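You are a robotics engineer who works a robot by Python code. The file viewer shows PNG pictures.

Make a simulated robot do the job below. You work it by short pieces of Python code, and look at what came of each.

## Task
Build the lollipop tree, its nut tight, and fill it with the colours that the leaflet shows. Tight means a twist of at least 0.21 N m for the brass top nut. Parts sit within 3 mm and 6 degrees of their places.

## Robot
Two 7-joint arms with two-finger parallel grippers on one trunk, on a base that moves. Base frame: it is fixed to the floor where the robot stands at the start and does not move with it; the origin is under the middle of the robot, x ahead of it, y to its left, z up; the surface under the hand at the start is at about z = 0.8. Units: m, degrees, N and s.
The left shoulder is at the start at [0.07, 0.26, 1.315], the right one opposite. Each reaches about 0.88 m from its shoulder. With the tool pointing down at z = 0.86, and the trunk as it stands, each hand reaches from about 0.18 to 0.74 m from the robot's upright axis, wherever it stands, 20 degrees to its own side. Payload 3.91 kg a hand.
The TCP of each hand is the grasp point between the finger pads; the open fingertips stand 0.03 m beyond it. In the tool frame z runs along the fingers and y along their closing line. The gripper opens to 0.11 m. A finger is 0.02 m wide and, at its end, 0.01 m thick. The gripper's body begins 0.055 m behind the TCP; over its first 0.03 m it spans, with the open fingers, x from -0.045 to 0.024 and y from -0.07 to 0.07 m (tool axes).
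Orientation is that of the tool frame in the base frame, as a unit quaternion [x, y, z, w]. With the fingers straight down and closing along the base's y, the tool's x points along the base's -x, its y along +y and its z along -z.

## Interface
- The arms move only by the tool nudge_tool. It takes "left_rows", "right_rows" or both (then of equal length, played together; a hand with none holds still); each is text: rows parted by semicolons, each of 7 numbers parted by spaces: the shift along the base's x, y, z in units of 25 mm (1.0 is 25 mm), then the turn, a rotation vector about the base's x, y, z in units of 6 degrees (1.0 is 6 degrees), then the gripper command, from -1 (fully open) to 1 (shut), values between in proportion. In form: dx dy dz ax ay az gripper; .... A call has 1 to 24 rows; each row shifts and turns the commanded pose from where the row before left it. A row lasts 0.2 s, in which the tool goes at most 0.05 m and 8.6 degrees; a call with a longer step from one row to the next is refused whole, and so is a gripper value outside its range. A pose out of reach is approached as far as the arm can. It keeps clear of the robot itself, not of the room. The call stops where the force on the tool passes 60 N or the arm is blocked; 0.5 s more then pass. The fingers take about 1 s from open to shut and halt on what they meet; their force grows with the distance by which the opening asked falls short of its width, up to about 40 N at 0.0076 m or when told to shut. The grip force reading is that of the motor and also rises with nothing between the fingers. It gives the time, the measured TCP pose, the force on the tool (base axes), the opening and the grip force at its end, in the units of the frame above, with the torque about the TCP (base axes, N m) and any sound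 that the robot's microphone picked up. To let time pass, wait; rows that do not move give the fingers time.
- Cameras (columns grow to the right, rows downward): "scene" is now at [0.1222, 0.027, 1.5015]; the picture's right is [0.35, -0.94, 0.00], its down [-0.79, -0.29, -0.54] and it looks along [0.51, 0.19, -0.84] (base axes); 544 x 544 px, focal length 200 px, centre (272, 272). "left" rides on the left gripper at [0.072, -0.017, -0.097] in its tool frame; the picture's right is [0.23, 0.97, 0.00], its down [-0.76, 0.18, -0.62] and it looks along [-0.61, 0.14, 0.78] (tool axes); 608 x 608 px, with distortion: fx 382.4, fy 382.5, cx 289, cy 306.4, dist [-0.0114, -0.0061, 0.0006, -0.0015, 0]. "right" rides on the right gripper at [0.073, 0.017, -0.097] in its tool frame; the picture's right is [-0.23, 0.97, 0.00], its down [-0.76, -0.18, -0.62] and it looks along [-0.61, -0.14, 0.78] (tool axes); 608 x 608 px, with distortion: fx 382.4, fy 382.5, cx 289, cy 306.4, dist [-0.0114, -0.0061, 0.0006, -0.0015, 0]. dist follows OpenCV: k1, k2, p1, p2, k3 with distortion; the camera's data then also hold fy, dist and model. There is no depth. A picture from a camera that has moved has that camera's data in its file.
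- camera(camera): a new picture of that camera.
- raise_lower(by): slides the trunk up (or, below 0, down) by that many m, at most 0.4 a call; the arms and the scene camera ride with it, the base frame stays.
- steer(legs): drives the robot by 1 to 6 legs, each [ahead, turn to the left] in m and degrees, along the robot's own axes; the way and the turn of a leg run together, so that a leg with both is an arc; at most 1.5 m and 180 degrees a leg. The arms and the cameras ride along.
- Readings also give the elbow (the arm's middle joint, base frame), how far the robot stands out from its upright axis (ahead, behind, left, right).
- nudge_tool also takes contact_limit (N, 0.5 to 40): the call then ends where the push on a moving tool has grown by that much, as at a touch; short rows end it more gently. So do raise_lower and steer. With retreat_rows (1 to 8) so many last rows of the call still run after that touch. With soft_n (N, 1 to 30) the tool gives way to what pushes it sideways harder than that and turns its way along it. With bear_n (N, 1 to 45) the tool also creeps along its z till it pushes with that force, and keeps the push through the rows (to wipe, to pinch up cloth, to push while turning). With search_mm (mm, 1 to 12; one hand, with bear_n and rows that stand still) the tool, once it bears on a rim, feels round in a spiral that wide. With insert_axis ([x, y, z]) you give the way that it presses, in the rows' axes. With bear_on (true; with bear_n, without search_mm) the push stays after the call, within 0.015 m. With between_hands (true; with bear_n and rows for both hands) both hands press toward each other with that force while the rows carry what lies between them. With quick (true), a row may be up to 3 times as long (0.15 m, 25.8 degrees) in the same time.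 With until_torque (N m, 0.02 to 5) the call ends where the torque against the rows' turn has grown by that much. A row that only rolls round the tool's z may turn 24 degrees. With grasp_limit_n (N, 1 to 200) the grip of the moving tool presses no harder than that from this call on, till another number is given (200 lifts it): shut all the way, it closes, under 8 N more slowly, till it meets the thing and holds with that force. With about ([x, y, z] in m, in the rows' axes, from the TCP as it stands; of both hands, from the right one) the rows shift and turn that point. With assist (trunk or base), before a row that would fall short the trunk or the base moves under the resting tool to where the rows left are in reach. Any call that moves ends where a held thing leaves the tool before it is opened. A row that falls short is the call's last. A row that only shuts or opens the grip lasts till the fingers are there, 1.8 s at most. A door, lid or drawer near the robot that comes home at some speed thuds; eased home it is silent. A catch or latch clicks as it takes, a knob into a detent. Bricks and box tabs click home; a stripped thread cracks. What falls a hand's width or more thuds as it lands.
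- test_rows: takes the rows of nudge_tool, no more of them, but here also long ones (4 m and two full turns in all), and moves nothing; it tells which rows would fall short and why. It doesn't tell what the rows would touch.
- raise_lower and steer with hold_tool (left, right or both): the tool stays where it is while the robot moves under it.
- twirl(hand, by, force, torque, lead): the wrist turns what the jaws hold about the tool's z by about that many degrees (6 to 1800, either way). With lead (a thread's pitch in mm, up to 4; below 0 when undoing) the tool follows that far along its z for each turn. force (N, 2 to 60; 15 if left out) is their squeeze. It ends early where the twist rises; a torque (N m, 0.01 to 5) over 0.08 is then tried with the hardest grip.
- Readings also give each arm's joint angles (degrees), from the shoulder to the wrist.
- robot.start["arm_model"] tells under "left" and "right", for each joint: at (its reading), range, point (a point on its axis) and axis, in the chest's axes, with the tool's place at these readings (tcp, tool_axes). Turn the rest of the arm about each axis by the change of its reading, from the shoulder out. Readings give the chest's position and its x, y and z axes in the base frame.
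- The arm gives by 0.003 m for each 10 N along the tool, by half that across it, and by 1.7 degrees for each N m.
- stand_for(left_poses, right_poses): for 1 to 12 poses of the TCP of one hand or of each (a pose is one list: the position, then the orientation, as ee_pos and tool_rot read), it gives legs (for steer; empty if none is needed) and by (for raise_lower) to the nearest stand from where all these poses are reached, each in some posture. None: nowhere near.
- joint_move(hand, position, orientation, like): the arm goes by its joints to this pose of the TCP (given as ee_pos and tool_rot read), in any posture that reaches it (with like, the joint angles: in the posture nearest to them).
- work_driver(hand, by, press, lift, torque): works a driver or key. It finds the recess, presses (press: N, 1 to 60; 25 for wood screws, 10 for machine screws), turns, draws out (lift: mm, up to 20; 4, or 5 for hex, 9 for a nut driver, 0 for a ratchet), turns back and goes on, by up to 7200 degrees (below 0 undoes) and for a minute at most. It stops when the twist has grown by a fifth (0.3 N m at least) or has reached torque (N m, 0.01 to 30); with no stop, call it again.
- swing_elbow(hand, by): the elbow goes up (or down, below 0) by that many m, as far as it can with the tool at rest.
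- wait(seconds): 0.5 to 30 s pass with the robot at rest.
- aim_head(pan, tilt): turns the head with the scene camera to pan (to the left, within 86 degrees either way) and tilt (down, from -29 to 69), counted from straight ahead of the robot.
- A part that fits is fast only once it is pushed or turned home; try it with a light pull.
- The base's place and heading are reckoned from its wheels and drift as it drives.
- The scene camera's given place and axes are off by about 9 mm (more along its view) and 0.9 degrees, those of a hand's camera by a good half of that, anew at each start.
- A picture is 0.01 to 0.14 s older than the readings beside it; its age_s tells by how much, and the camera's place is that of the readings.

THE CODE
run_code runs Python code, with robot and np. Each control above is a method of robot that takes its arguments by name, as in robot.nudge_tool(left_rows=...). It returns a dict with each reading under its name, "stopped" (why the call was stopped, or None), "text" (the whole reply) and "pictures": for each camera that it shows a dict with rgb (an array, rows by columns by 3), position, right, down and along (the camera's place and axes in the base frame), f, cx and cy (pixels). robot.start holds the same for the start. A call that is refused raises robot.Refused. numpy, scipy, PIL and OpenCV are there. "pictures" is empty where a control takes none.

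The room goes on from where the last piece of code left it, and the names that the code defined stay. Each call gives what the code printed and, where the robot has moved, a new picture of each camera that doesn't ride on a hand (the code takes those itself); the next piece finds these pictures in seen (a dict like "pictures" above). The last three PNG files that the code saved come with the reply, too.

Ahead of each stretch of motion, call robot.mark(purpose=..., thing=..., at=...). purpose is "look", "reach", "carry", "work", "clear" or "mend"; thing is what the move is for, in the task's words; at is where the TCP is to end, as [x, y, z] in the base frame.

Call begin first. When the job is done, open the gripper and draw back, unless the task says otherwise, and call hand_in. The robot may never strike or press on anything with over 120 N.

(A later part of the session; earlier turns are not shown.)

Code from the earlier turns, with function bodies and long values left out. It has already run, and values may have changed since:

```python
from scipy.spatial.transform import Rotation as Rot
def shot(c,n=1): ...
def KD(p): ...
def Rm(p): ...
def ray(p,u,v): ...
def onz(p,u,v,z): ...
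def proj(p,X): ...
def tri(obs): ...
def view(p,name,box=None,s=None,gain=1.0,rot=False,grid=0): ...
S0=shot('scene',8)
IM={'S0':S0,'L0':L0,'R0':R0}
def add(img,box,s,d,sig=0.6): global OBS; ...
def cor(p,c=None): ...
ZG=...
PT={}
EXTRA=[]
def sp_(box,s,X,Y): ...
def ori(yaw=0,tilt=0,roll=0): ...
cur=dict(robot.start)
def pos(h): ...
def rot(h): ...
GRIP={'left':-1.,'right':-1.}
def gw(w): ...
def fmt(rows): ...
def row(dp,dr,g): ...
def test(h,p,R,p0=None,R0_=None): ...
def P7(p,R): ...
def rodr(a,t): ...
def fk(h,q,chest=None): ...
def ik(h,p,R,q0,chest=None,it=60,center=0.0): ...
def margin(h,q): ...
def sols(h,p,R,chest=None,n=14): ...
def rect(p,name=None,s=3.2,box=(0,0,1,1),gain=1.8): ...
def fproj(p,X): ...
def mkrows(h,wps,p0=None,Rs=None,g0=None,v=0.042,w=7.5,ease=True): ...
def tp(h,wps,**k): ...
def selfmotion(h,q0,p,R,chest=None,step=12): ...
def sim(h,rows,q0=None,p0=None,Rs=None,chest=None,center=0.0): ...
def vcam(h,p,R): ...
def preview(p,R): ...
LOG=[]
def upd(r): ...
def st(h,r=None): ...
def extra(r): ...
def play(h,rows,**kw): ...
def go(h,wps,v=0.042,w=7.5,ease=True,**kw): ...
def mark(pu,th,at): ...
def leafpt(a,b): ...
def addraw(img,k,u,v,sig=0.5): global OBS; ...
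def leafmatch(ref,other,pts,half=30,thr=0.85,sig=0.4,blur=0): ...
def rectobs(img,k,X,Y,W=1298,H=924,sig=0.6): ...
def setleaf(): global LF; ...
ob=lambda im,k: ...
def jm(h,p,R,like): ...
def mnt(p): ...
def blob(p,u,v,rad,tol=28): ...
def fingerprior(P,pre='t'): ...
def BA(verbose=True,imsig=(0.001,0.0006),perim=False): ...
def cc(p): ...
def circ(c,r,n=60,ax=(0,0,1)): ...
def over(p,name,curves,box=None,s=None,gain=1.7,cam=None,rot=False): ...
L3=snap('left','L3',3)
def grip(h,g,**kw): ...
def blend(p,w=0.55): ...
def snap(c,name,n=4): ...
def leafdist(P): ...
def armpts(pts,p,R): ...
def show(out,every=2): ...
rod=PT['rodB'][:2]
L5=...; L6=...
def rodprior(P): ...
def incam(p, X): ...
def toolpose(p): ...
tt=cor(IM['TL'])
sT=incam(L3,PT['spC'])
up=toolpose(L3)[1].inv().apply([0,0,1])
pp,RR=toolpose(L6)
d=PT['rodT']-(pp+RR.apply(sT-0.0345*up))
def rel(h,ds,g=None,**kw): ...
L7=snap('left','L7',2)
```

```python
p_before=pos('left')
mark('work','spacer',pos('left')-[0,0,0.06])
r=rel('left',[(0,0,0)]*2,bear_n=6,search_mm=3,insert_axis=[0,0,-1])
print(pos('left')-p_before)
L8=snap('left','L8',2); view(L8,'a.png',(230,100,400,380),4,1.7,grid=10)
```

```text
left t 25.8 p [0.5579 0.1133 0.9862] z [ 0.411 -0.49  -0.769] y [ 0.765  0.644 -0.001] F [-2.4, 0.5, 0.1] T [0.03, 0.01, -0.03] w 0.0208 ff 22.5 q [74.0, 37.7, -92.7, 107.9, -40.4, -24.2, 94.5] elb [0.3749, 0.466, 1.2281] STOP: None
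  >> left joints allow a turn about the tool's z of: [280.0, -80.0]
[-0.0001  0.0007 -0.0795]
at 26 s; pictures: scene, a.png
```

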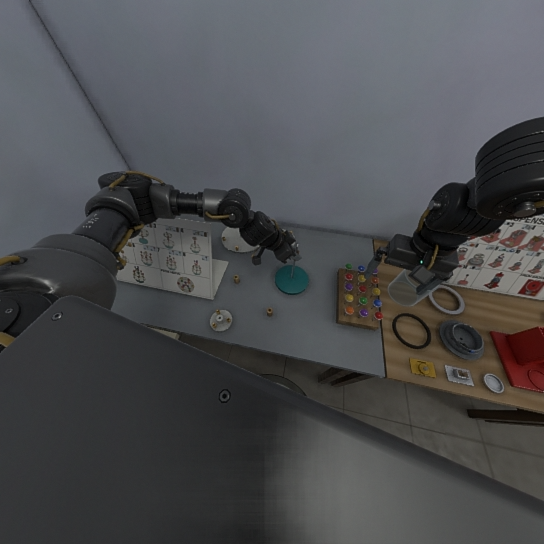

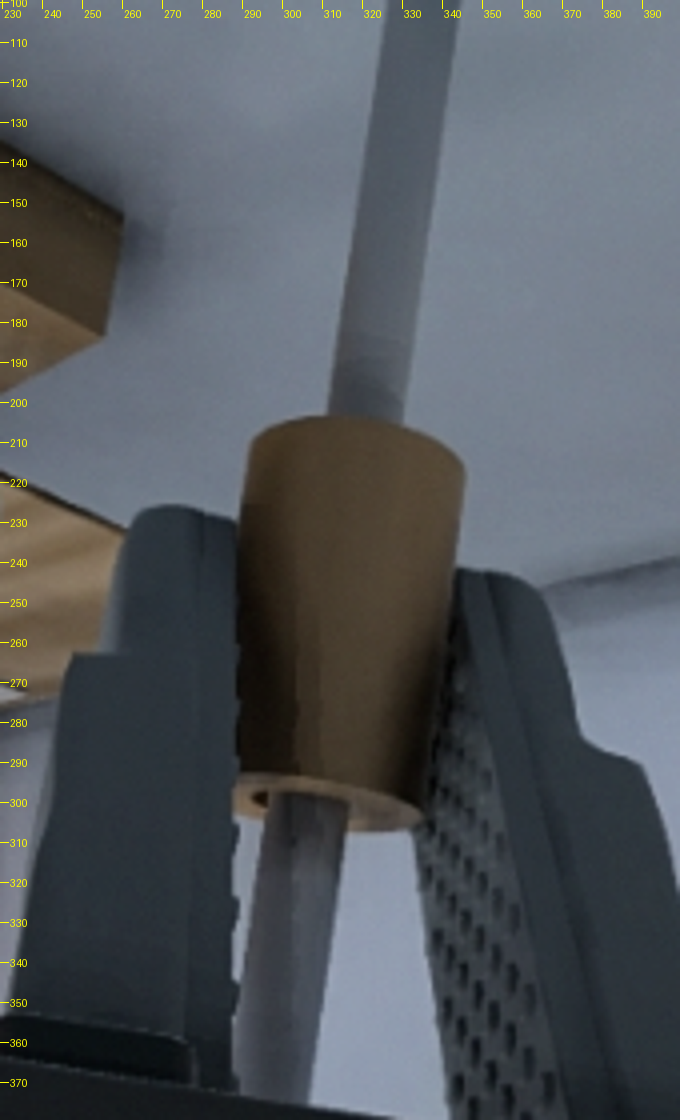

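```python
mark('carry','spacer',(0.557,0.1137,0.8585))
r=rel('left',[(-0.0008,0.0004,-0.008)]+[(0,0,-0.018)]*6)
r=rel('left',[(0,0,-0.008),(0,0,-0.008)],contact_limit=4)
L9=snap('left','L9',2); view(L9,'a.png',(130,60,500,380),3,1.7,grid=20)
```

```text
left t 27.7 p [0.5576 0.1135 0.8697] z [ 0.411 -0.49  -0.769] y [ 0.765  0.644 -0.001] F [0.0, -0.5, 0.2] T [-0.02, 0.02, 0.0] w 0.0208 ff 22.4 q [61.5, 34.5, -96.6, 94.6, -24.6, -22.9, 78.3] elb [0.3589, 0.4473, 1.1578] STOP: None
  >> left joints allow a turn about the tool's z of: [270.0, -150.0]
left t 29.0 p [0.5566 0.1129 0.8601] z [ 0.411 -0.49  -0.769] y [ 0.765  0.644 -0.001] F [-0.5, 0.2, 0.8] T [-0.04, -0.02, 0.02] w 0.0208 ff 22.4 q [60.2, 33.9, -96.6, 92.9, -23.4, -22.3, 76.8] elb [0.3532, 0.447, 1.149] STOP: stopped in row 2 (left hand): the force on the tool changed by as much as was asked; the commanded pose now lies on the row's line, as far along as the tool got
  >> left joints allow a turn about the tool's z of: [270.0, -160.0] | stopped in row 2 (left hand): the force on the tool changed by as much as was asked; the commanded pose now lies on the row's line, as far along as the tool got
at 29 s; pictures: scene, a.png
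```

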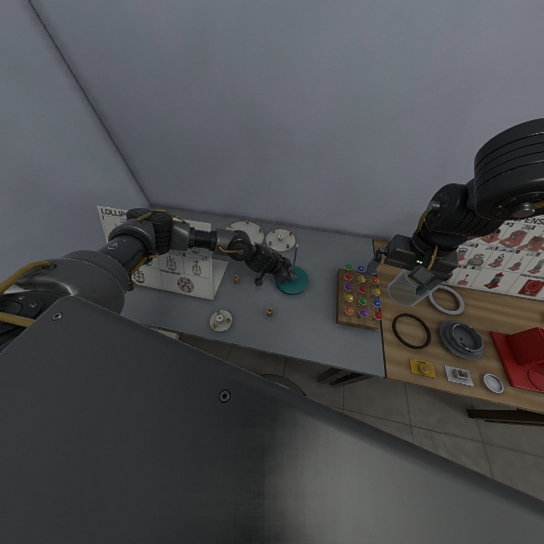

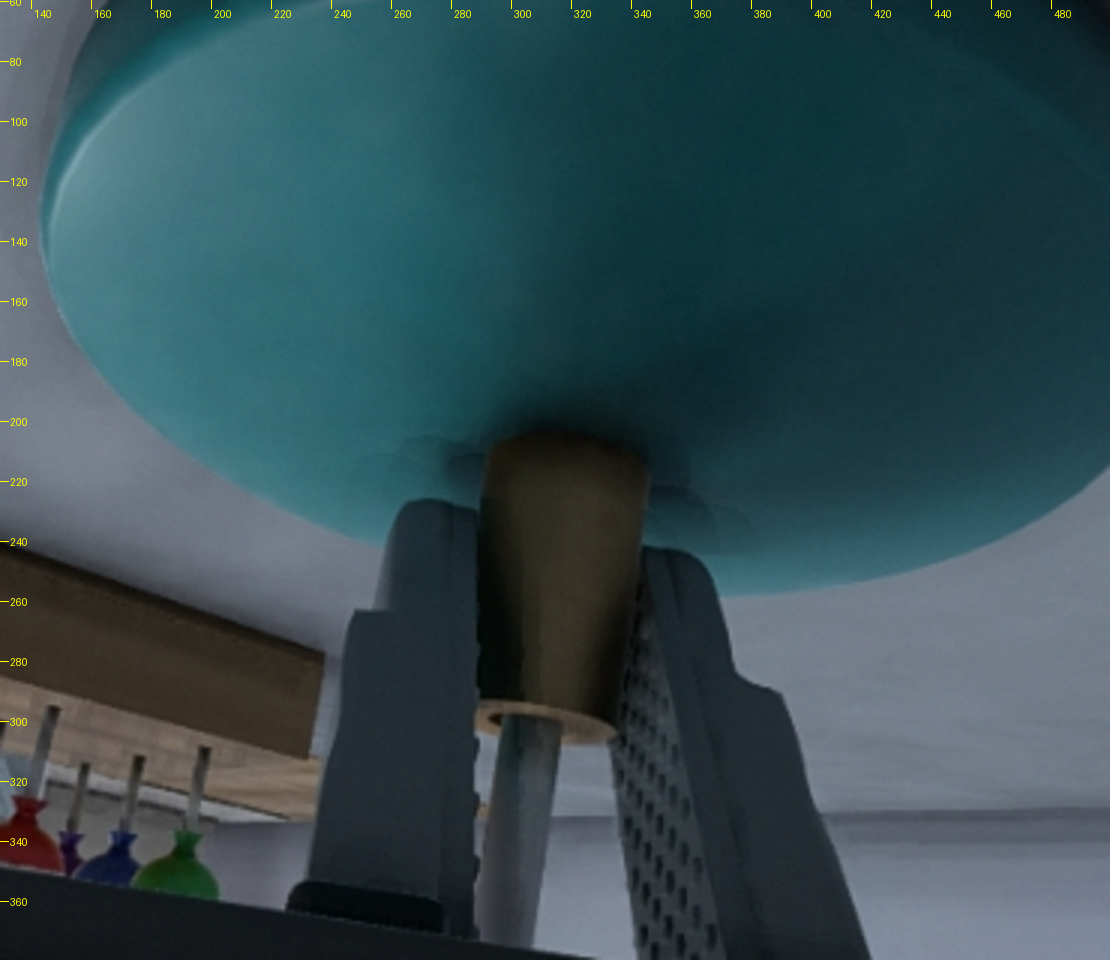

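```python
RODTCP=np.mean([l['left_ee_pos'][:2] for l in LOG[-2:]],0); print(RODTCP)
B=PT['bigH']; Mh=PT['midH']
print('big',[round(np.degrees(np.arctan2(*(PT['b%d'%i]-B)[1::-1]))%60,1) for i in range(6)],[round(np.linalg.norm((PT['b%d'%i]-B)[:2]),4) for i in range(6)])
print('mid',[round(np.degrees(np.arctan2(*(PT['m%d'%i]-Mh)[1::-1]))%90,1) for i in range(4)],[round(np.linalg.norm((PT['m%d'%i]-Mh)[:2]),4) for i in range(4)])
for X,Y in ((452,322),(662,486),(380,598)):
    s_=onz(cc(S0),*sp_((195,295),20,X,Y),0.824)-PT['smallH']; print('small',np.degrees(np.arctan2(s_[1],s_[0])),np.hypot(*s_[:2]))
def bigpath(yaw,tilt=40):
    R=ori(yaw,tilt); p=np.r_[B[:2],0.8235]-R.apply([0,0,0.019]); a=pos('left')-rot('left').apply([0,0,0.06])
    return [(a,None,gw(0.05)),((0.56,0.20,0.93),ori(-15,tilt)),((0.645,0.27,0.93),ori(yaw-25,tilt)),(p-R.apply([0,0,0.06])+[0,0,0.015],R),(p,R)]
for yaw,dz in ((70,0),(70,-0.08),(70,-0.15),(55,0),(55,-0.05)):
    ch=np.array(cur['chest position'])+[0,0,dz]; q,e,_=ik('left',pos('left'),rot('left'),cur['left_joint angles'],ch)
    print(yaw,dz); show(sim('left',mkrows('left',bigpath(yaw)),q0=q,chest=ch),4)
```

```text
[0.5571 0.1132]
big [np.float64(9.5), np.float64(8.8), np.float64(9.1), np.float64(9.1), np.float64(9.7), np.float64(10.0)] [np.float64(0.0905), np.float64(0.0901), np.float64(0.089), np.float64(0.0886), np.float64(0.0894), np.float64(0.0904)]
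mid [np.float64(53.4), np.float64(53.4), np.float64(55.9), np.float64(55.5)] [np.float64(0.06), np.float64(0.0573), np.float64(0.0583), np.float64(0.0599)]
small 43.9804766642543 0.029106482312247623
small -77.32964471341364 0.031208818293843678
small 168.19086842518223 0.029879180456191354
70 0
1 [0.548 0.123 0.876] [ 61.  36. -96.  97. -25. -24.  78.] elb [0.35 0.46 1.16] err 0.000 leaf: arm axis 0.102 hand 0.137
5 [0.549 0.178 0.921] [ 63.  43. -93. 109. -31. -42. 100.] elb [0.34 0.49 1.18] err 0.000 leaf: arm axis 0.121 hand 0.096
9 [0.582 0.218 0.93 ] [ 64.  37. -88. 105. -53. -57. 136.] elb [0.36 0.47 1.18] err 0.000 leaf: arm axis 0.128 hand 0.095
13 [0.622 0.251 0.93 ] [ 62.  25. -76.  85. -83. -64. 171.] elb [0.39 0.4  1.16] err 0.000 leaf: arm axis 0.124 hand 0.104
17 [0.671 0.313 0.914] [ 62.  17. -63.  53. -78. -72. 168.] elb [0.4  0.34 1.15] err 0.000 leaf: arm axis 0.111 hand 0.112
21 [0.71  0.391 0.838] [ 61.   6. -60.   9. -23. -57. 120.] elb [0.41 0.27 1.15] err 0.000 leaf: arm axis 0.102 hand 0.163
70 -0.08
1 [0.548 0.123 0.876] [ 70.  39. -93. 107. -36. -26.  89.] elb [0.36 0.48 1.13] err 0.000 leaf: arm axis 0.093 hand 0.137
5 [0.549 0.178 0.921] [ 75.  43. -92. 117. -48. -40. 117.] elb [0.36 0.5  1.16] err 0.000 leaf: arm axis 0.121 hand 0.096
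9 [0.582 0.218 0.93 ] [ 80.  36. -94. 112. -71. -50. 160.] elb [0.39 0.46 1.18] err 0.000 leaf: arm axis 0.133 hand 0.095
13 [0.622 0.251 0.93 ] [ 73.  29. -80.  90. -83. -54. 171.] elb [0.4  0.42 1.14] err 0.036 leaf: arm axis 0.098 hand 0.104
17 [0.671 0.313 0.914] [ 70.  15. -67.  48. -83. -66. 171.] elb [0.42 0.33 1.13] err 0.035 leaf: arm axis 0.096 hand 0.112
21 [0.71  0.391 0.838] [ 68.  14. -66.  28. -59. -63. 152.] elb [0.42 0.33 1.11] err 0.000 leaf: arm axis 0.066 hand 0.163
70 -0.15
1 [0.548 0.123 0.876] [ 77.  40. -90. 113. -46. -24. 100.] elb [0.37 0.48 1.1 ] err 0.000 leaf: arm axis 0.087 hand 0.137
5 [0.549 0.178 0.921] [ 85.  43. -90. 122. -59. -34. 130.] elb [0.37 0.5  1.14] err 0.000 leaf: arm axis 0.124 hand 0.096
9 [0.582 0.218 0.93 ] [ 91.  35. -96. 117. -79. -41. 170.] elb [0.4  0.45 1.17] err 0.000 leaf: arm axis 0.133 hand 0.095
13 [0.622 0.251 0.93 ] [ 85.  31. -87.  92. -83. -42. 171.] elb [0.41 0.43 1.14] err 0.058 leaf: arm axis 0.093 hand 0.104
17 [0.671 0.313 0.914] [ 85.   9. -88.  35. -83. -42. 171.] elb [0.45 0.29 1.14] err 0.063 leaf: arm axis 0.127 hand 0.112
21 [0.71  0.391 0.838] [ 75.  16. -68.  33. -77. -62. 166.] elb [0.43 0.34 1.08] err 0.000 leaf: arm axis 0.057 hand 0.163
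55 0
1 [0.548 0.123 0.875] [ 61.  36. -96.  97. -25. -24.  78.] elb [0.35 0.46 1.16] err 0.000 leaf: arm axis 0.102 hand 0.137
5 [0.549 0.178 0.921] [ 63.  43. -93. 109. -31. -41. 100.] elb [0.34 0.49 1.18] err 0.000 leaf: arm axis 0.121 hand 0.096
9 [0.588 0.223 0.93 ] [ 64.  38. -88. 104. -51. -56. 134.] elb [0.36 0.47 1.18] err 0.000 leaf: arm axis 0.124 hand 0.091
13 [0.642 0.268 0.93 ] [ 65.  27. -79.  83. -74. -61. 162.] elb [0.39 0.41 1.17] err 0.000 leaf: arm axis 0.119 hand 0.102
17 [0.688 0.366 0.889] [ 65.  22. -79.  50. -62. -57. 160.] elb [0.4  0.37 1.17] err 0.000 leaf: arm axis 0.088 hand 0.119
19 [0.707 0.393 0.838] [ 63.  17. -84.  33. -45. -47. 146.] elb [0.4  0.34 1.15] err 0.000 leaf: arm axis 0.067 hand 0.157
55 -0.05
1 [0.548 0.123 0.875] [ 66.  38. -94. 104. -32. -25.  85.] elb [0.36 0.47 1.14] err 0.000 leaf: arm axis 0.095 hand 0.137
5 [0.549 0.178 0.921] [ 70.  43. -92. 114. -42. -41. 110.] elb [0.35 0.5  1.17] err 0.000 leaf: arm axis 0.121 hand 0.096
9 [0.588 0.223 0.93 ] [ 74.  37. -91. 108. -63. -52. 149.] elb [0.38 0.47 1.18] err 0.000 leaf: arm axis 0.127 hand 0.091
13 [0.642 0.268 0.93 ] [ 71.  28. -80.  86. -83. -56. 171.] elb [0.4  0.41 1.16] err 0.006 leaf: arm axis 0.110 hand 0.102
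17 [0.688 0.366 0.889] [ 68.  23. -73.  55. -74. -60. 166.] elb [0.41 0.38 1.14] err 0.000 leaf: arm axis 0.072 hand 0.119
19 [0.707 0.393 0.838] [ 66.  22. -80.  44. -55. -53. 152.] elb [0.4  0.37 1.12] err 0.000 leaf: arm axis 0.047 hand 0.157
at 29 s; pictures: none, as the robot has not moved
```

```python
def G2(G,R,d=0.019): return np.array(G)-R.apply([0,0,d])
def bigpath(yaw,tilt=40):
    R=ori(yaw,tilt); p=G2(np.r_[B[:2],0.8235],R); a=pos('left')-rot('left').apply([0,0,0.055])
    return [(a,None,gw(0.05)),((0.57,0.21,0.92),ori(-20,tilt)),((0.655,0.29,0.91),ori(30,tilt)),(p-R.apply([0,0,0.055])+[0,0,0.008],R),(p,R)]
def backpath(yaw,tilt=40):
    R=ori(yaw,tilt)
    return [(G2(np.r_[B[:2],0.8235]+[-0.005,-0.008,0.04],R),R),(G2((0.685,0.33,0.94),ori(yaw-35,tilt)),ori(yaw-35,tilt)),(G2((0.65,0.25,1.05),ori(yaw-75,tilt)),ori(yaw-75,tilt)),(G2((0.60,0.16,1.08),ori(yaw-105,tilt)),ori(yaw-105,tilt)),(G2((0.564,0.105,1.075),ori(yaw-120,tilt)),ori(yaw-120,tilt))]
for yaw,dz in ((70,-0.03),(65,0),(62,0)):
    ch=np.array(cur['chest position'])+[0,0,dz]; q,e,_=ik('left',pos('left'),rot('left'),cur['left_joint angles'],ch)
    print(yaw,dz); o=sim('left',mkrows('left',bigpath(yaw)),q0=q,chest=ch); show(o[8:],2)
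    print(' back'); o2=sim('left',mkrows('left',backpath(yaw),p0=o[-1][3],Rs=o[-1][4]),q0=o[-1][0],p0=o[-1][3],Rs=o[-1][4],chest=ch); show(o2,3)
print(tp('left',bigpath(65)))
```

```text
70 -0.03
1 [0.609 0.247 0.915] [ 68.  39. -88. 101. -53. -53. 136.] elb [0.36 0.47 1.17] err 0.000 leaf: arm axis 0.104 hand 0.083
3 [0.635 0.271 0.912] [ 68.  34. -85.  92. -64. -56. 152.] elb [0.38 0.45 1.16] err 0.000 leaf: arm axis 0.100 hand 0.092
5 [0.658 0.295 0.908] [ 68.  28. -81.  79. -73. -58. 163.] elb [0.39 0.41 1.16] err 0.000 leaf: arm axis 0.098 hand 0.104
7 [0.674 0.32  0.9  ] [ 68.  23. -79.  64. -77. -59. 171.] elb [0.41 0.38 1.16] err 0.000 leaf: arm axis 0.097 hand 0.111
9 [0.69  0.345 0.892] [ 68.  16. -74.  43. -74. -61. 170.] elb [0.42 0.34 1.16] err 0.000 leaf: arm axis 0.105 hand 0.124
11 [0.706 0.38  0.855] [ 67.  10. -76.  19. -54. -54. 154.] elb [0.42 0.3  1.15] err 0.000 leaf: arm axis 0.106 hand 0.151
12 [0.71  0.391 0.838] [ 66.   7. -73.  11. -44. -52. 143.] elb [0.42 0.28 1.14] err 0.000 leaf: arm axis 0.105 hand 0.163
 back
1 [0.707 0.387 0.858] [ 68.  10. -78.  18. -55. -52. 154.] elb [0.42 0.29 1.15] err 0.000 leaf: arm axis 0.107 hand 0.150
4 [0.689 0.351 0.919] [ 71.  24. -81.  59. -76. -55. 170.] elb [0.41 0.38 1.18] err 0.000 leaf: arm axis 0.106 hand 0.108
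7 [0.669 0.312 0.972] [ 74.  32. -80.  84. -78. -52. 163.] elb [0.4  0.44 1.2 ] err 0.000 leaf: arm axis 0.137 hand 0.076
10 [0.648 0.271 1.034] [ 78.  38. -77. 100. -76. -44. 147.] elb [0.38 0.47 1.23] err 0.000 leaf: arm axis 0.148 hand 0.077
13 [0.62  0.219 1.076] [ 80.  41. -74. 109. -72. -33. 131.] elb [0.37 0.49 1.24] err 0.000 leaf: arm axis 0.177 hand 0.091
16 [0.582 0.154 1.093] [ 81.  39. -72. 113. -69. -23. 116.] elb [0.38 0.48 1.25] err 0.000 leaf: arm axis 0.215 hand 0.119
18 [0.556 0.114 1.09 ] [ 80.  37. -72. 115. -67. -19. 110.] elb [0.39 0.47 1.24] err 0.000 leaf: arm axis 0.207 hand 0.142
65 0
1 [0.606 0.244 0.916] [ 63.  39. -87.  99. -43. -53. 125.] elb [0.35 0.48 1.18] err 0.000 leaf: arm axis 0.103 hand 0.082
3 [0.63  0.266 0.913] [ 62.  35. -82.  91. -54. -58. 140.] elb [0.36 0.45 1.17] err 0.000 leaf: arm axis 0.098 hand 0.089
5 [0.654 0.289 0.91 ] [ 61.  29. -77.  79. -63. -61. 150.] elb [0.38 0.42 1.16] err 0.000 leaf: arm axis 0.095 hand 0.103
7 [0.67  0.317 0.901] [ 61.  25. -72.  66. -67. -64. 157.] elb [0.39 0.39 1.15] err 0.000 leaf: arm axis 0.091 hand 0.108
9 [0.686 0.346 0.892] [ 62.  19. -70.  48. -64. -65. 159.] elb [0.4  0.36 1.16] err 0.000 leaf: arm axis 0.094 hand 0.119
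11 [0.704 0.381 0.854] [ 63.  13. -73.  26. -47. -56. 145.] elb [0.41 0.32 1.15] err 0.000 leaf: arm axis 0.091 hand 0.149
12 [0.709 0.392 0.838] [ 62.   9. -72.  15. -38. -51. 136.] elb [0.41 0.29 1.15] err 0.000 leaf: arm axis 0.093 hand 0.161
 back
1 [0.706 0.387 0.858] [ 64.  13. -75.  24. -47. -54. 146.] elb [0.41 0.32 1.16] err 0.000 leaf: arm axis 0.092 hand 0.149
4 [0.688 0.351 0.919] [ 65.  26. -76.  62. -66. -59. 157.] elb [0.39 0.4  1.18] err 0.000 leaf: arm axis 0.097 hand 0.107
7 [0.669 0.313 0.972] [ 68.  35. -77.  84. -68. -54. 148.] elb [0.38 0.45 1.2 ] err 0.000 leaf: arm axis 0.132 hand 0.070
10 [0.648 0.272 1.034] [ 73.  41. -76.  99. -67. -45. 134.] elb [0.37 0.48 1.23] err 0.000 leaf: arm axis 0.143 hand 0.075
13 [0.62  0.22  1.076] [ 75.  43. -73. 107. -65. -32. 120.] elb [0.36 0.5  1.25] err 0.000 leaf: arm axis 0.173 hand 0.079
16 [0.582 0.155 1.093] [ 76.  41. -72. 111. -63. -21. 106.] elb [0.37 0.49 1.25] err 0.000 leaf: arm axis 0.214 hand 0.111
18 [0.557 0.115 1.09 ] [ 76.  38. -72. 112. -62. -17. 100.] elb [0.38 0.47 1.25] err 0.000 leaf: arm axis 0.218 hand 0.136
62 0
1 [0.609 0.247 0.915] [ 63.  39. -87.  98. -45. -54. 127.] elb [0.35 0.47 1.18] err 0.000 leaf: arm axis 0.103 hand 0.083
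3 [0.634 0.27  0.912] [ 62.  34. -81.  89. -56. -58. 142.] elb [0.36 0.45 1.17] err 0.000 leaf: arm axis 0.098 hand 0.091
5 [0.658 0.295 0.908] [ 61.  28. -76.  77. -64. -62. 152.] elb [0.38 0.42 1.16] err 0.000 leaf: arm axis 0.093 hand 0.104
7 [0.675 0.328 0.898] [ 61.  24. -72.  62. -66. -64. 157.] elb [0.39 0.39 1.15] err 0.000 leaf: arm axis 0.088 hand 0.110
9 [0.691 0.36  0.888] [ 63.  18. -70.  42. -61. -64. 157.] elb [0.4  0.35 1.16] err 0.000 leaf: arm axis 0.093 hand 0.124
11 [0.708 0.392 0.838] [ 62.  12. -76.  22. -41. -51. 140.] elb [0.41 0.31 1.15] err 0.000 leaf: arm axis 0.082 hand 0.161
 back
1 [0.706 0.388 0.858] [ 63.  15. -75.  30. -48. -55. 146.] elb [0.41 0.33 1.16] err 0.000 leaf: arm axis 0.081 hand 0.148
4 [0.687 0.352 0.919] [ 65.  28. -75.  64. -64. -59. 153.] elb [0.39 0.41 1.18] err 0.000 leaf: arm axis 0.092 hand 0.103
7 [0.668 0.313 0.972] [ 68.  36. -77.  86. -64. -53. 143.] elb [0.37 0.46 1.2 ] err 0.000 leaf: arm axis 0.128 hand 0.068
10 [0.648 0.273 1.034] [ 72.  42. -75.  99. -64. -43. 130.] elb [0.36 0.49 1.23] err 0.000 leaf: arm axis 0.139 hand 0.067
13 [0.62  0.221 1.076] [ 75.  44. -73. 107. -63. -30. 115.] elb [0.36 0.5  1.25] err 0.000 leaf: arm axis 0.170 hand 0.073
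16 [0.583 0.155 1.093] [ 77.  41. -72. 110. -62. -18. 102.] elb [0.37 0.49 1.26] err 0.000 leaf: arm axis 0.212 hand 0.107
18 [0.558 0.115 1.09 ] [ 76.  38. -73. 111. -62. -14.  96.] elb [0.38 0.47 1.25] err 0.000 leaf: arm axis 0.220 hand 0.134
(20, 'every row is in reach')
at 29 s; pictures: scene
```

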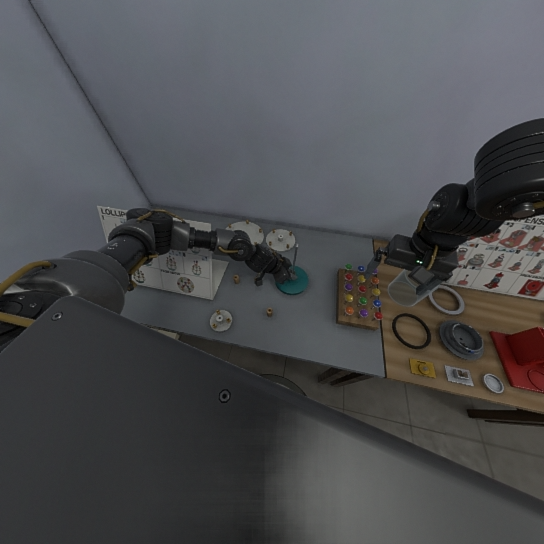

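```python
def roddist(P,top=1.031):
    P=np.atleast_2d(P); return np.hypot(np.linalg.norm(P[:,:2]-PT['rodT'][:2],axis=1),np.maximum(0,P[:,2]-top))
def handcloud(p,R,w=0.05):
    pts=[[x,y,z] for x in np.linspace(-.045,.024,4) for y in np.linspace(-.07,.07,8) for z in(-.055,-.085,-.11)]+[[x,y,z] for x in(.05,.1) for y in(-.045,0,.045) for z in(-.075,-.125)]+[[x,s*(w/2+d),z] for x in(-.01,.01) for s in(1,-1) for d in(0,.014) for z in np.linspace(-.05,.03,5)]
    return p+R.apply(pts)
bp=bigpath(65); o=sim('left',mkrows('left',bp))
print([round(float(roddist(handcloud(x[3],x[4])).min()),3) for x in o]); print([round(float(roddist(armpts(x[2],x[3],x[4])[0]).min()),3) for x in o])
mark('clear','spacer',bp[0][0])
grip('left',gw(0.05))
mark('reach','big tier',bp[-1][0])
bp=bigpath(65)
r=go('left',bp[:-1])
L10=snap('left','L10',4); view(L10,'a.png',(0,0,608,420),2,1.9,grid=20)
```

```text
[0.025, 0.03, 0.024, 0.026, 0.04, 0.044, 0.048, 0.06, 0.068, 0.071, 0.071, 0.077, 0.072, 0.068, 0.075, 0.091, 0.114, 0.13, 0.153, 0.164]
[0.068, 0.092, 0.099, 0.108, 0.116, 0.125, 0.129, 0.133, 0.138, 0.141, 0.139, 0.133, 0.128, 0.127, 0.13, 0.137, 0.149, 0.164, 0.187, 0.199]
left t 29.8 p [0.5567 0.1131 0.8599] z [ 0.411 -0.49  -0.769] y [ 0.765  0.644 -0.001] F [0.0, 0.4, -0.1] T [0.01, 0.01, -0.01] w 0.0496 ff 0.1 q [60.2, 33.9, -96.6, 92.8, -23.4, -22.3, 76.7] elb [0.3532, 0.447, 1.149] STOP: None
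  >> left joints allow a turn about the tool's z of: [270.0, -160.0]
left t 33.9 p [0.6946 0.3603 0.8863] z [ 0.272  0.582 -0.766] y [-0.907  0.421 -0.003] F [1.1, -0.5, 0.1] T [0.04, 0.0, 0.01] w 0.0496 ff 0.1 q [60.2, 16.7, -60.9, 40.4, -54.8, -70.1, 148.6] elb [0.3996, 0.3412, 1.1488] STOP: None
  >> left joints allow a turn about the tool's z of: [360.0, -270.0]
at 34 s; pictures: scene, a.png
```

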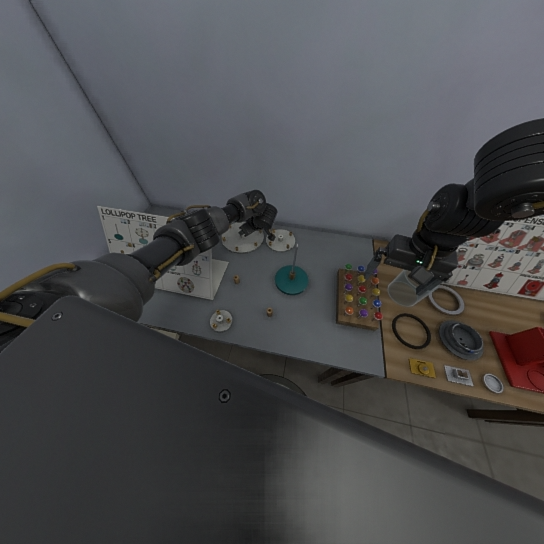

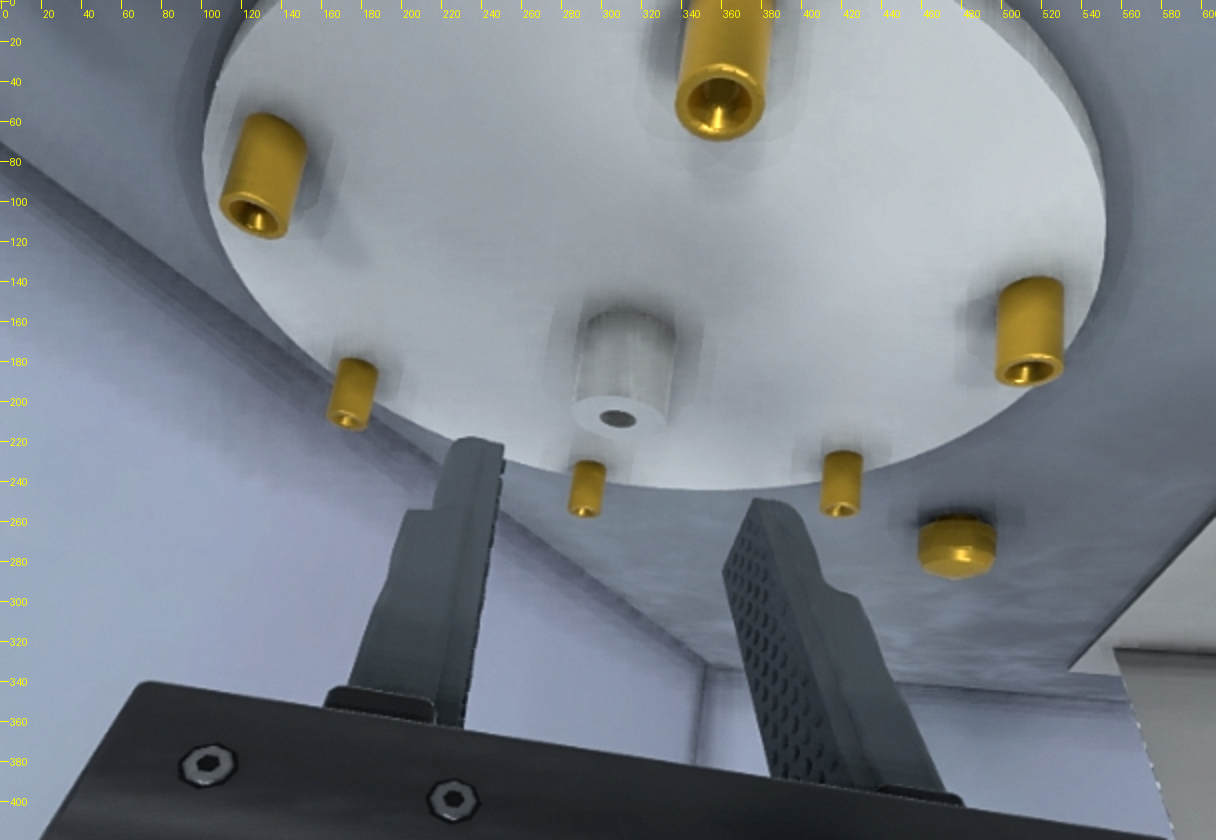

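```python
view(L10,'a.png',(100,20,400,270),5,1.9,grid=10); view(L10,'b.png',(390,120,550,300),7,1.9,grid=10)
for k in ['bigH']+['b%d'%i for i in range(6)]: print(k,fproj(cc(L10),PT[k]))
print(onz(cc(L10),478,280,0.815))
```

```text
bigH [[306.0301 207.3715]]
b0 [[513.7057 183.3144]]
b1 [[357.3455  48.145 ]]
b2 [[124.0193 106.0499]]
b3 [[171.5337 208.6347]]
b4 [[290.5771 255.1054]]
b5 [[419.563  254.4642]]
[0.6085 0.5435 0.815 ]
at 34 s; pictures: a.png, b.png
```

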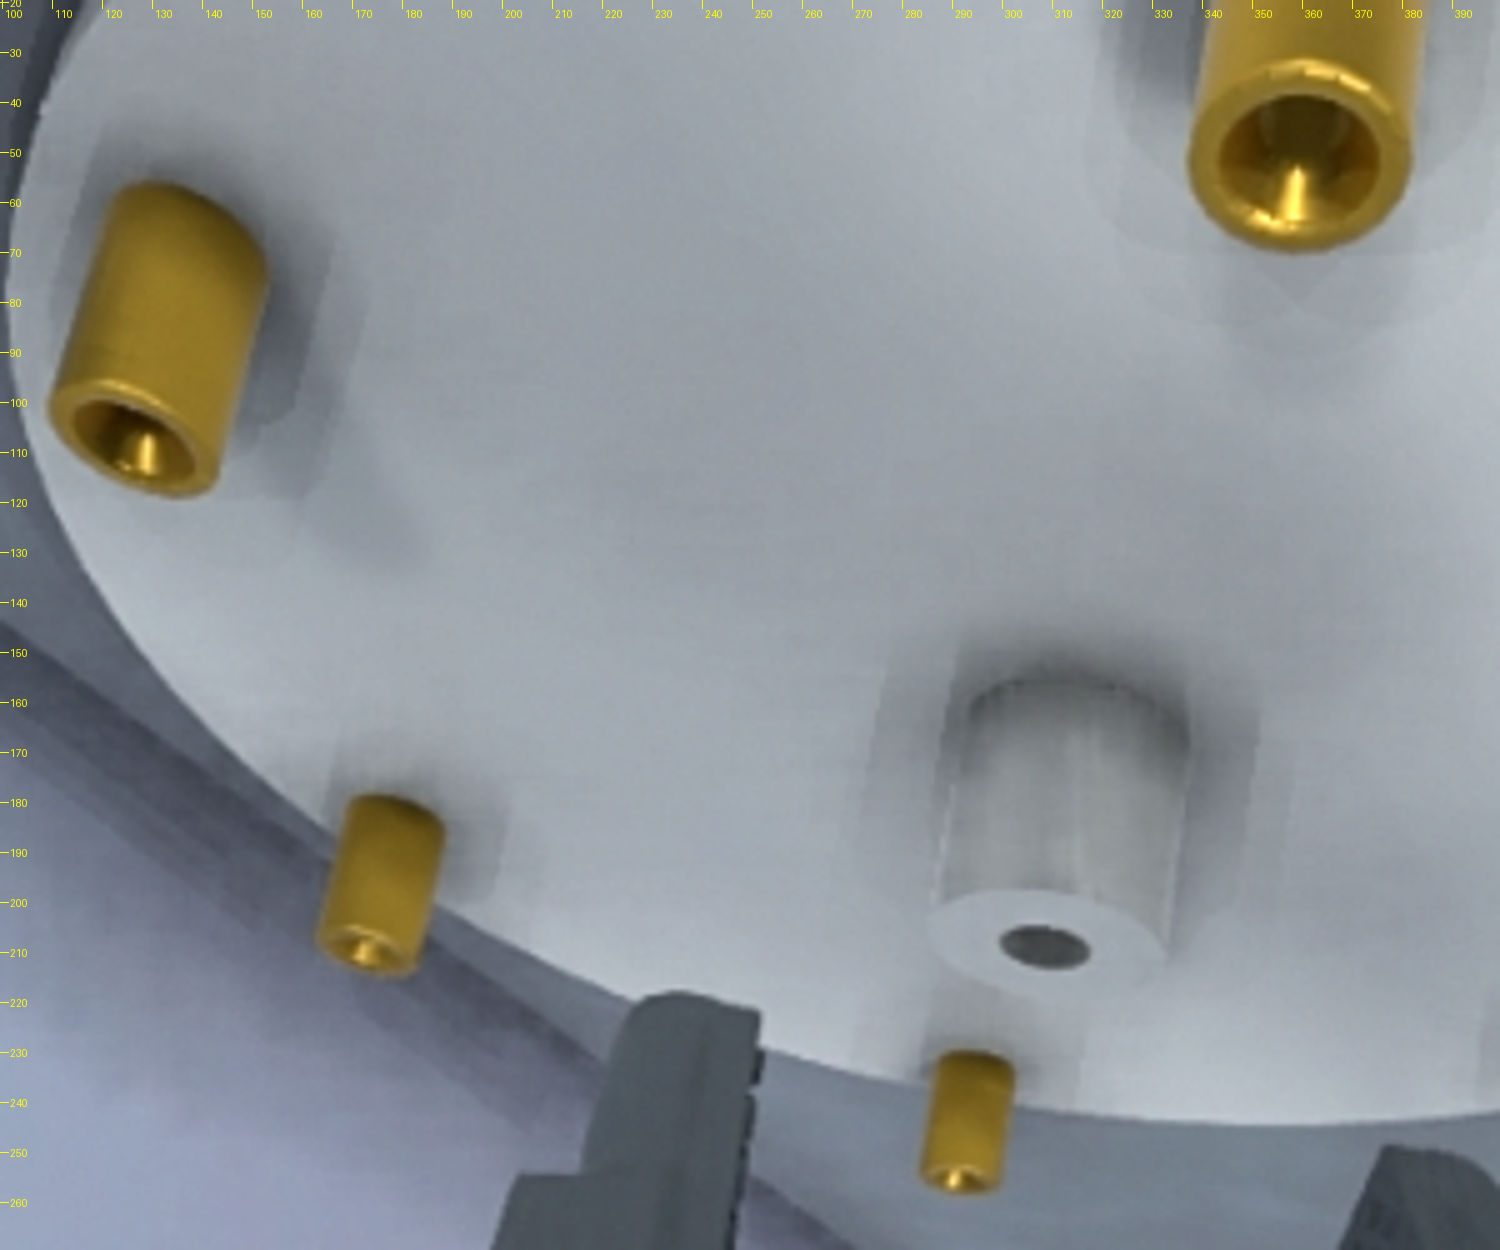

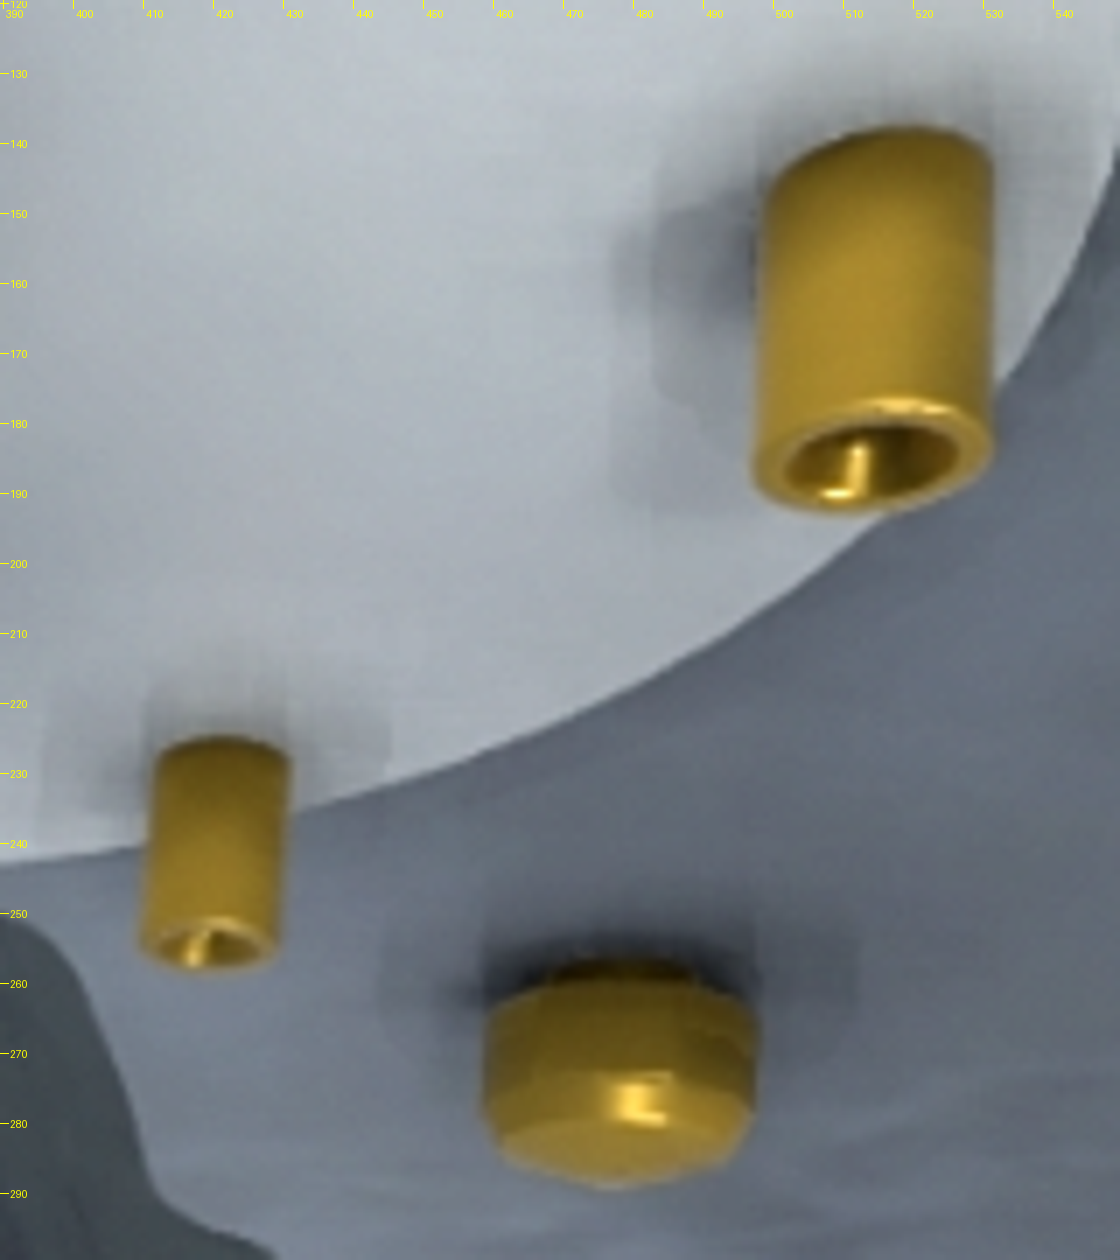

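```python
add('L10',(100,20),5,{'bigH':(1045,947),'b1':(1299,160),'b2':(133,440),'b3':(368,951),'b4':(960,1180)},0.4)
add('L10',(390,120),7,{'b0':(872,461),'b5':(208,946),'nutT':(617,1150)},0.4)
PT['nutT']=onz(cc(L10),*ob('L10','nutT'),0.818)
def ringprior(P):
    r=[]
    for hub,pre,n,sg in (('bigH','b',6,1),('midH','m',4,1)):
        z=np.array([complex(*(P[pre+str(i)]-P[hub])[:2])*np.exp(-2j*np.pi*i/n) for i in range(n)]); d=z-z.mean(); r+= [d.real/0.0002,d.imag/0.0002]
    return np.concatenate(r+[[(P['nutT'][2]-0.818)/0.004]])
EXTRA[:]=[fingerprior,rodprior,ringprior]
BA(['spA','spB','bigH','midH','smallH','rodB','rodT','b0','m0','nutT','blkNLb'],imsig=(0.0008,0.0005),perim=True)
B=PT['bigH']; print(np.linalg.norm((PT['b0']-B)[:2]),np.degrees(np.arctan2(*(PT['b3']-B)[1::-1])),np.linalg.norm((PT['m0']-PT['midH'])[:2]),np.degrees(np.arctan2(*(PT['m2']-PT['midH'])[1::-1])))
over(L10,'a.png',[circ(B,.011),circ(B,.0043),circ(B-[0,0,.022],.011),circ(B-[0,0,.022],.102,200),circ(PT['b1'],.0058),circ(PT['b1'],.0042),circ(PT['b0']-[0,0,.018],.0058),circ(PT['nutT'],.011),circ(PT['nutT']-[0,0,.003],.013),circ(PT['nutT']-[0,0,.013],.013),circ(np.r_[PT['nutT'][:2],0.8],.008)],(90,0,570,310),3)
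```

```text
scene [ 1.24  0.11 -0.65] [ -1.6  -2.  -13.8] sd [0.15 0.18 0.09] [2.8 2.1 1.6]
left [-0.63 -0.27  0.01] [ -7.2  -1.9 -12. ] sd [0.07 0.08 0.05] [0.4 0.7 0.5]
right [-0.1   0.03 -0.4 ] [ 1.2  1.8 -1.8] sd [0.26 0.21 0.14] [1.9 2.1 1.6]
rms 0.19 [('L6', 'm1', array([1.1, 0.8]))]
L0 own [ 0.3  0.2 -0.3] [-0.02  0.02 -0.01] tcp-cam [ 0.7 -0.  -0.7]
L1 own [-0.8 -0.1  0.5] [ 0.   -0.05  0.01] tcp-cam [ 0.   0.1 -0.2]
L10 own [ 0.1 -0.1 -0. ] [-0.01  0.   -0.  ] tcp-cam [0.8 0.3 0. ]
L2 own [0.1 0.  0.1] [-0.01  0.03 -0.01] tcp-cam [ 0.  -0.1 -0.6]
L3 own [0.3 0.1 0.7] [-0.02  0.   -0.  ] tcp-cam [0.1 0.3 0.3]
L5 own [ 0.  -0.1 -1. ] [ 0.06 -0.02 -0.02] tcp-cam [-0.8 -0.1  0.2]
L6 own [-0.3 -0.1 -0. ] [-0.01  0.02  0.01] tcp-cam [-0.6  0.4 -0.7]
R0 own [0. 0. 0.] [-0.  0. -0.] tcp-cam [0.5 0.3 0.1]
spA [0.4745 0.3147 0.834 ] [0.6 0.4 0.8]
spB [0.3911 0.1354 0.834 ] [0.6 0.9 0.9]
bigH [0.7126 0.4029 0.8294] [0.5 0.6 0.8]
midH [0.757  0.2233 0.8294] [0.8 0.6 0.8]
smallH [0.3001 0.2945 0.8293] [0.9 1.1 0.8]
rodB [0.5637 0.105  0.8216] [0.8 0.7 0.9]
rodT [0.5639 0.1053 1.0305] [0.8 0.7 0.9]
b0 [0.6241 0.3883 0.8243] [0.5 0.5 0.8]
m0 [0.7229 0.1751 0.8243] [0.8 0.6 0.8]
nutT [0.6084 0.5436 0.818 ] [ 2.4 13.   4. ]
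blkNLb [ 0.4462 -0.1068  0.8006] [0.8 1.2 1.1]
0.08964736638603363 9.348733458927553 0.059024355715998546 54.69376069551547
at 34 s; pictures: a.png
```

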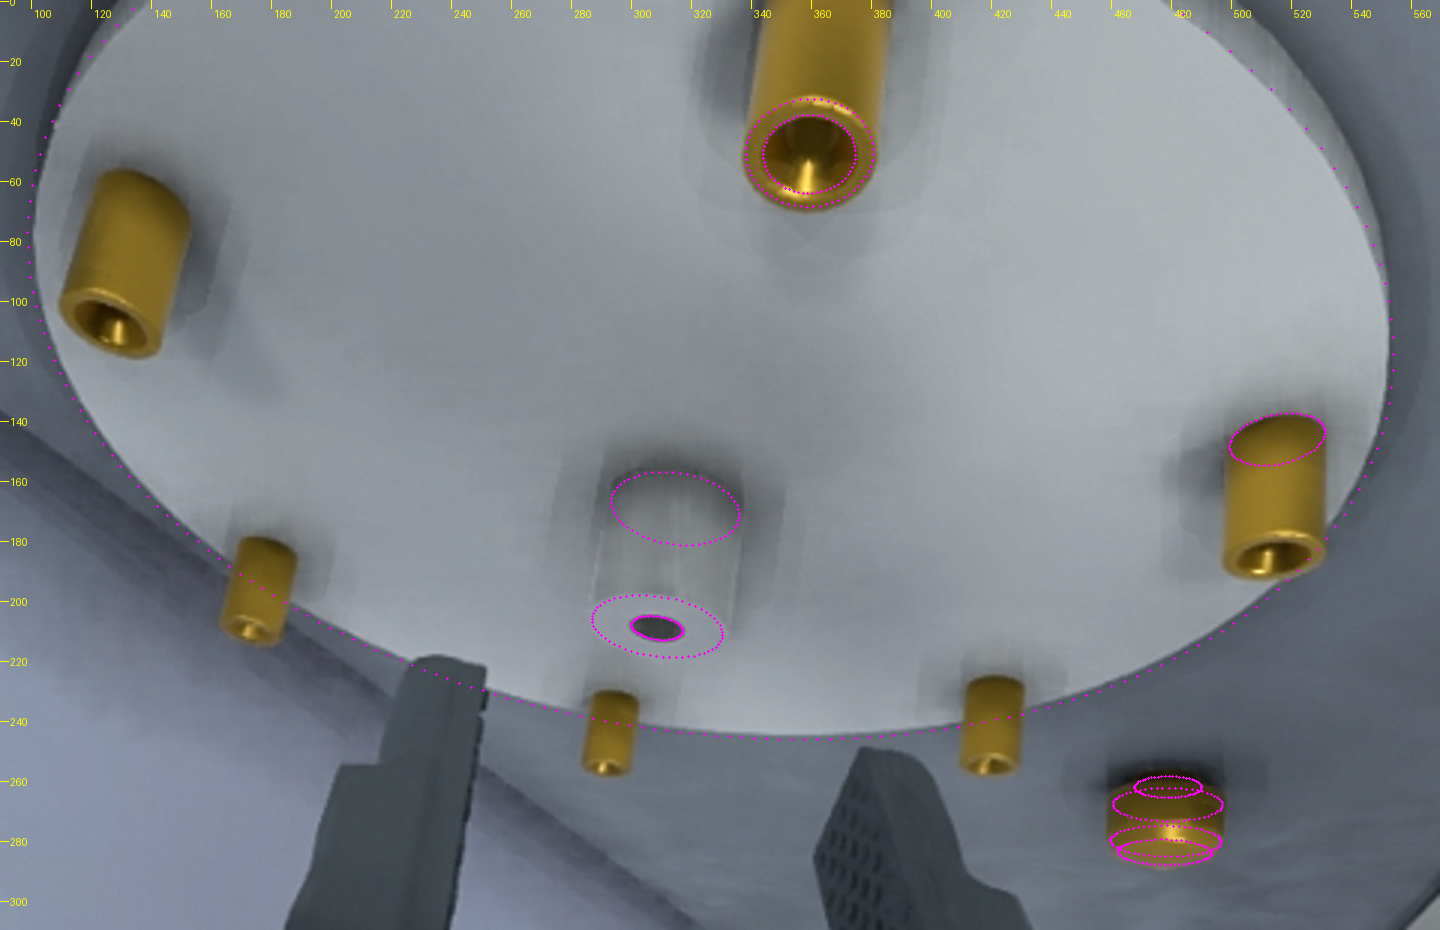

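```python
R=ori(65,40); p=G2(np.r_[B[:2],0.8245],R)
mark('reach','big tier',p)
r=go('left',[(p,R,gw(0.042))],v=0.02)
L11=snap('left','L11',3); print('hub in tool (pred)',incam(L11,B))
over(L11,'a.png',[circ(B,.011),circ(B,.0043)]+[circ(PT['b%d'%i],.0058,20) for i in range(6)],(0,60,608,400),2,gain=2.2)
```

```text
left t 35.8 p [0.7076 0.3925 0.8395] z [ 0.271  0.582 -0.767] y [-0.906  0.423  0.001] F [0.7, 0.2, 0.0] T [-0.01, 0.01, 0.02] w 0.042 ff 0.0 q [60.1, 12.1, -67.1, 21.9, -35.6, -56.9, 132.4] elb [0.4024, 0.3111, 1.1404] STOP: None
  >> left joints allow a turn about the tool's z of: [310.0, -130.0]
hub in tool (pred) [-0.0023  0.0003  0.0155]
at 36 s; pictures: scene, a.png
```

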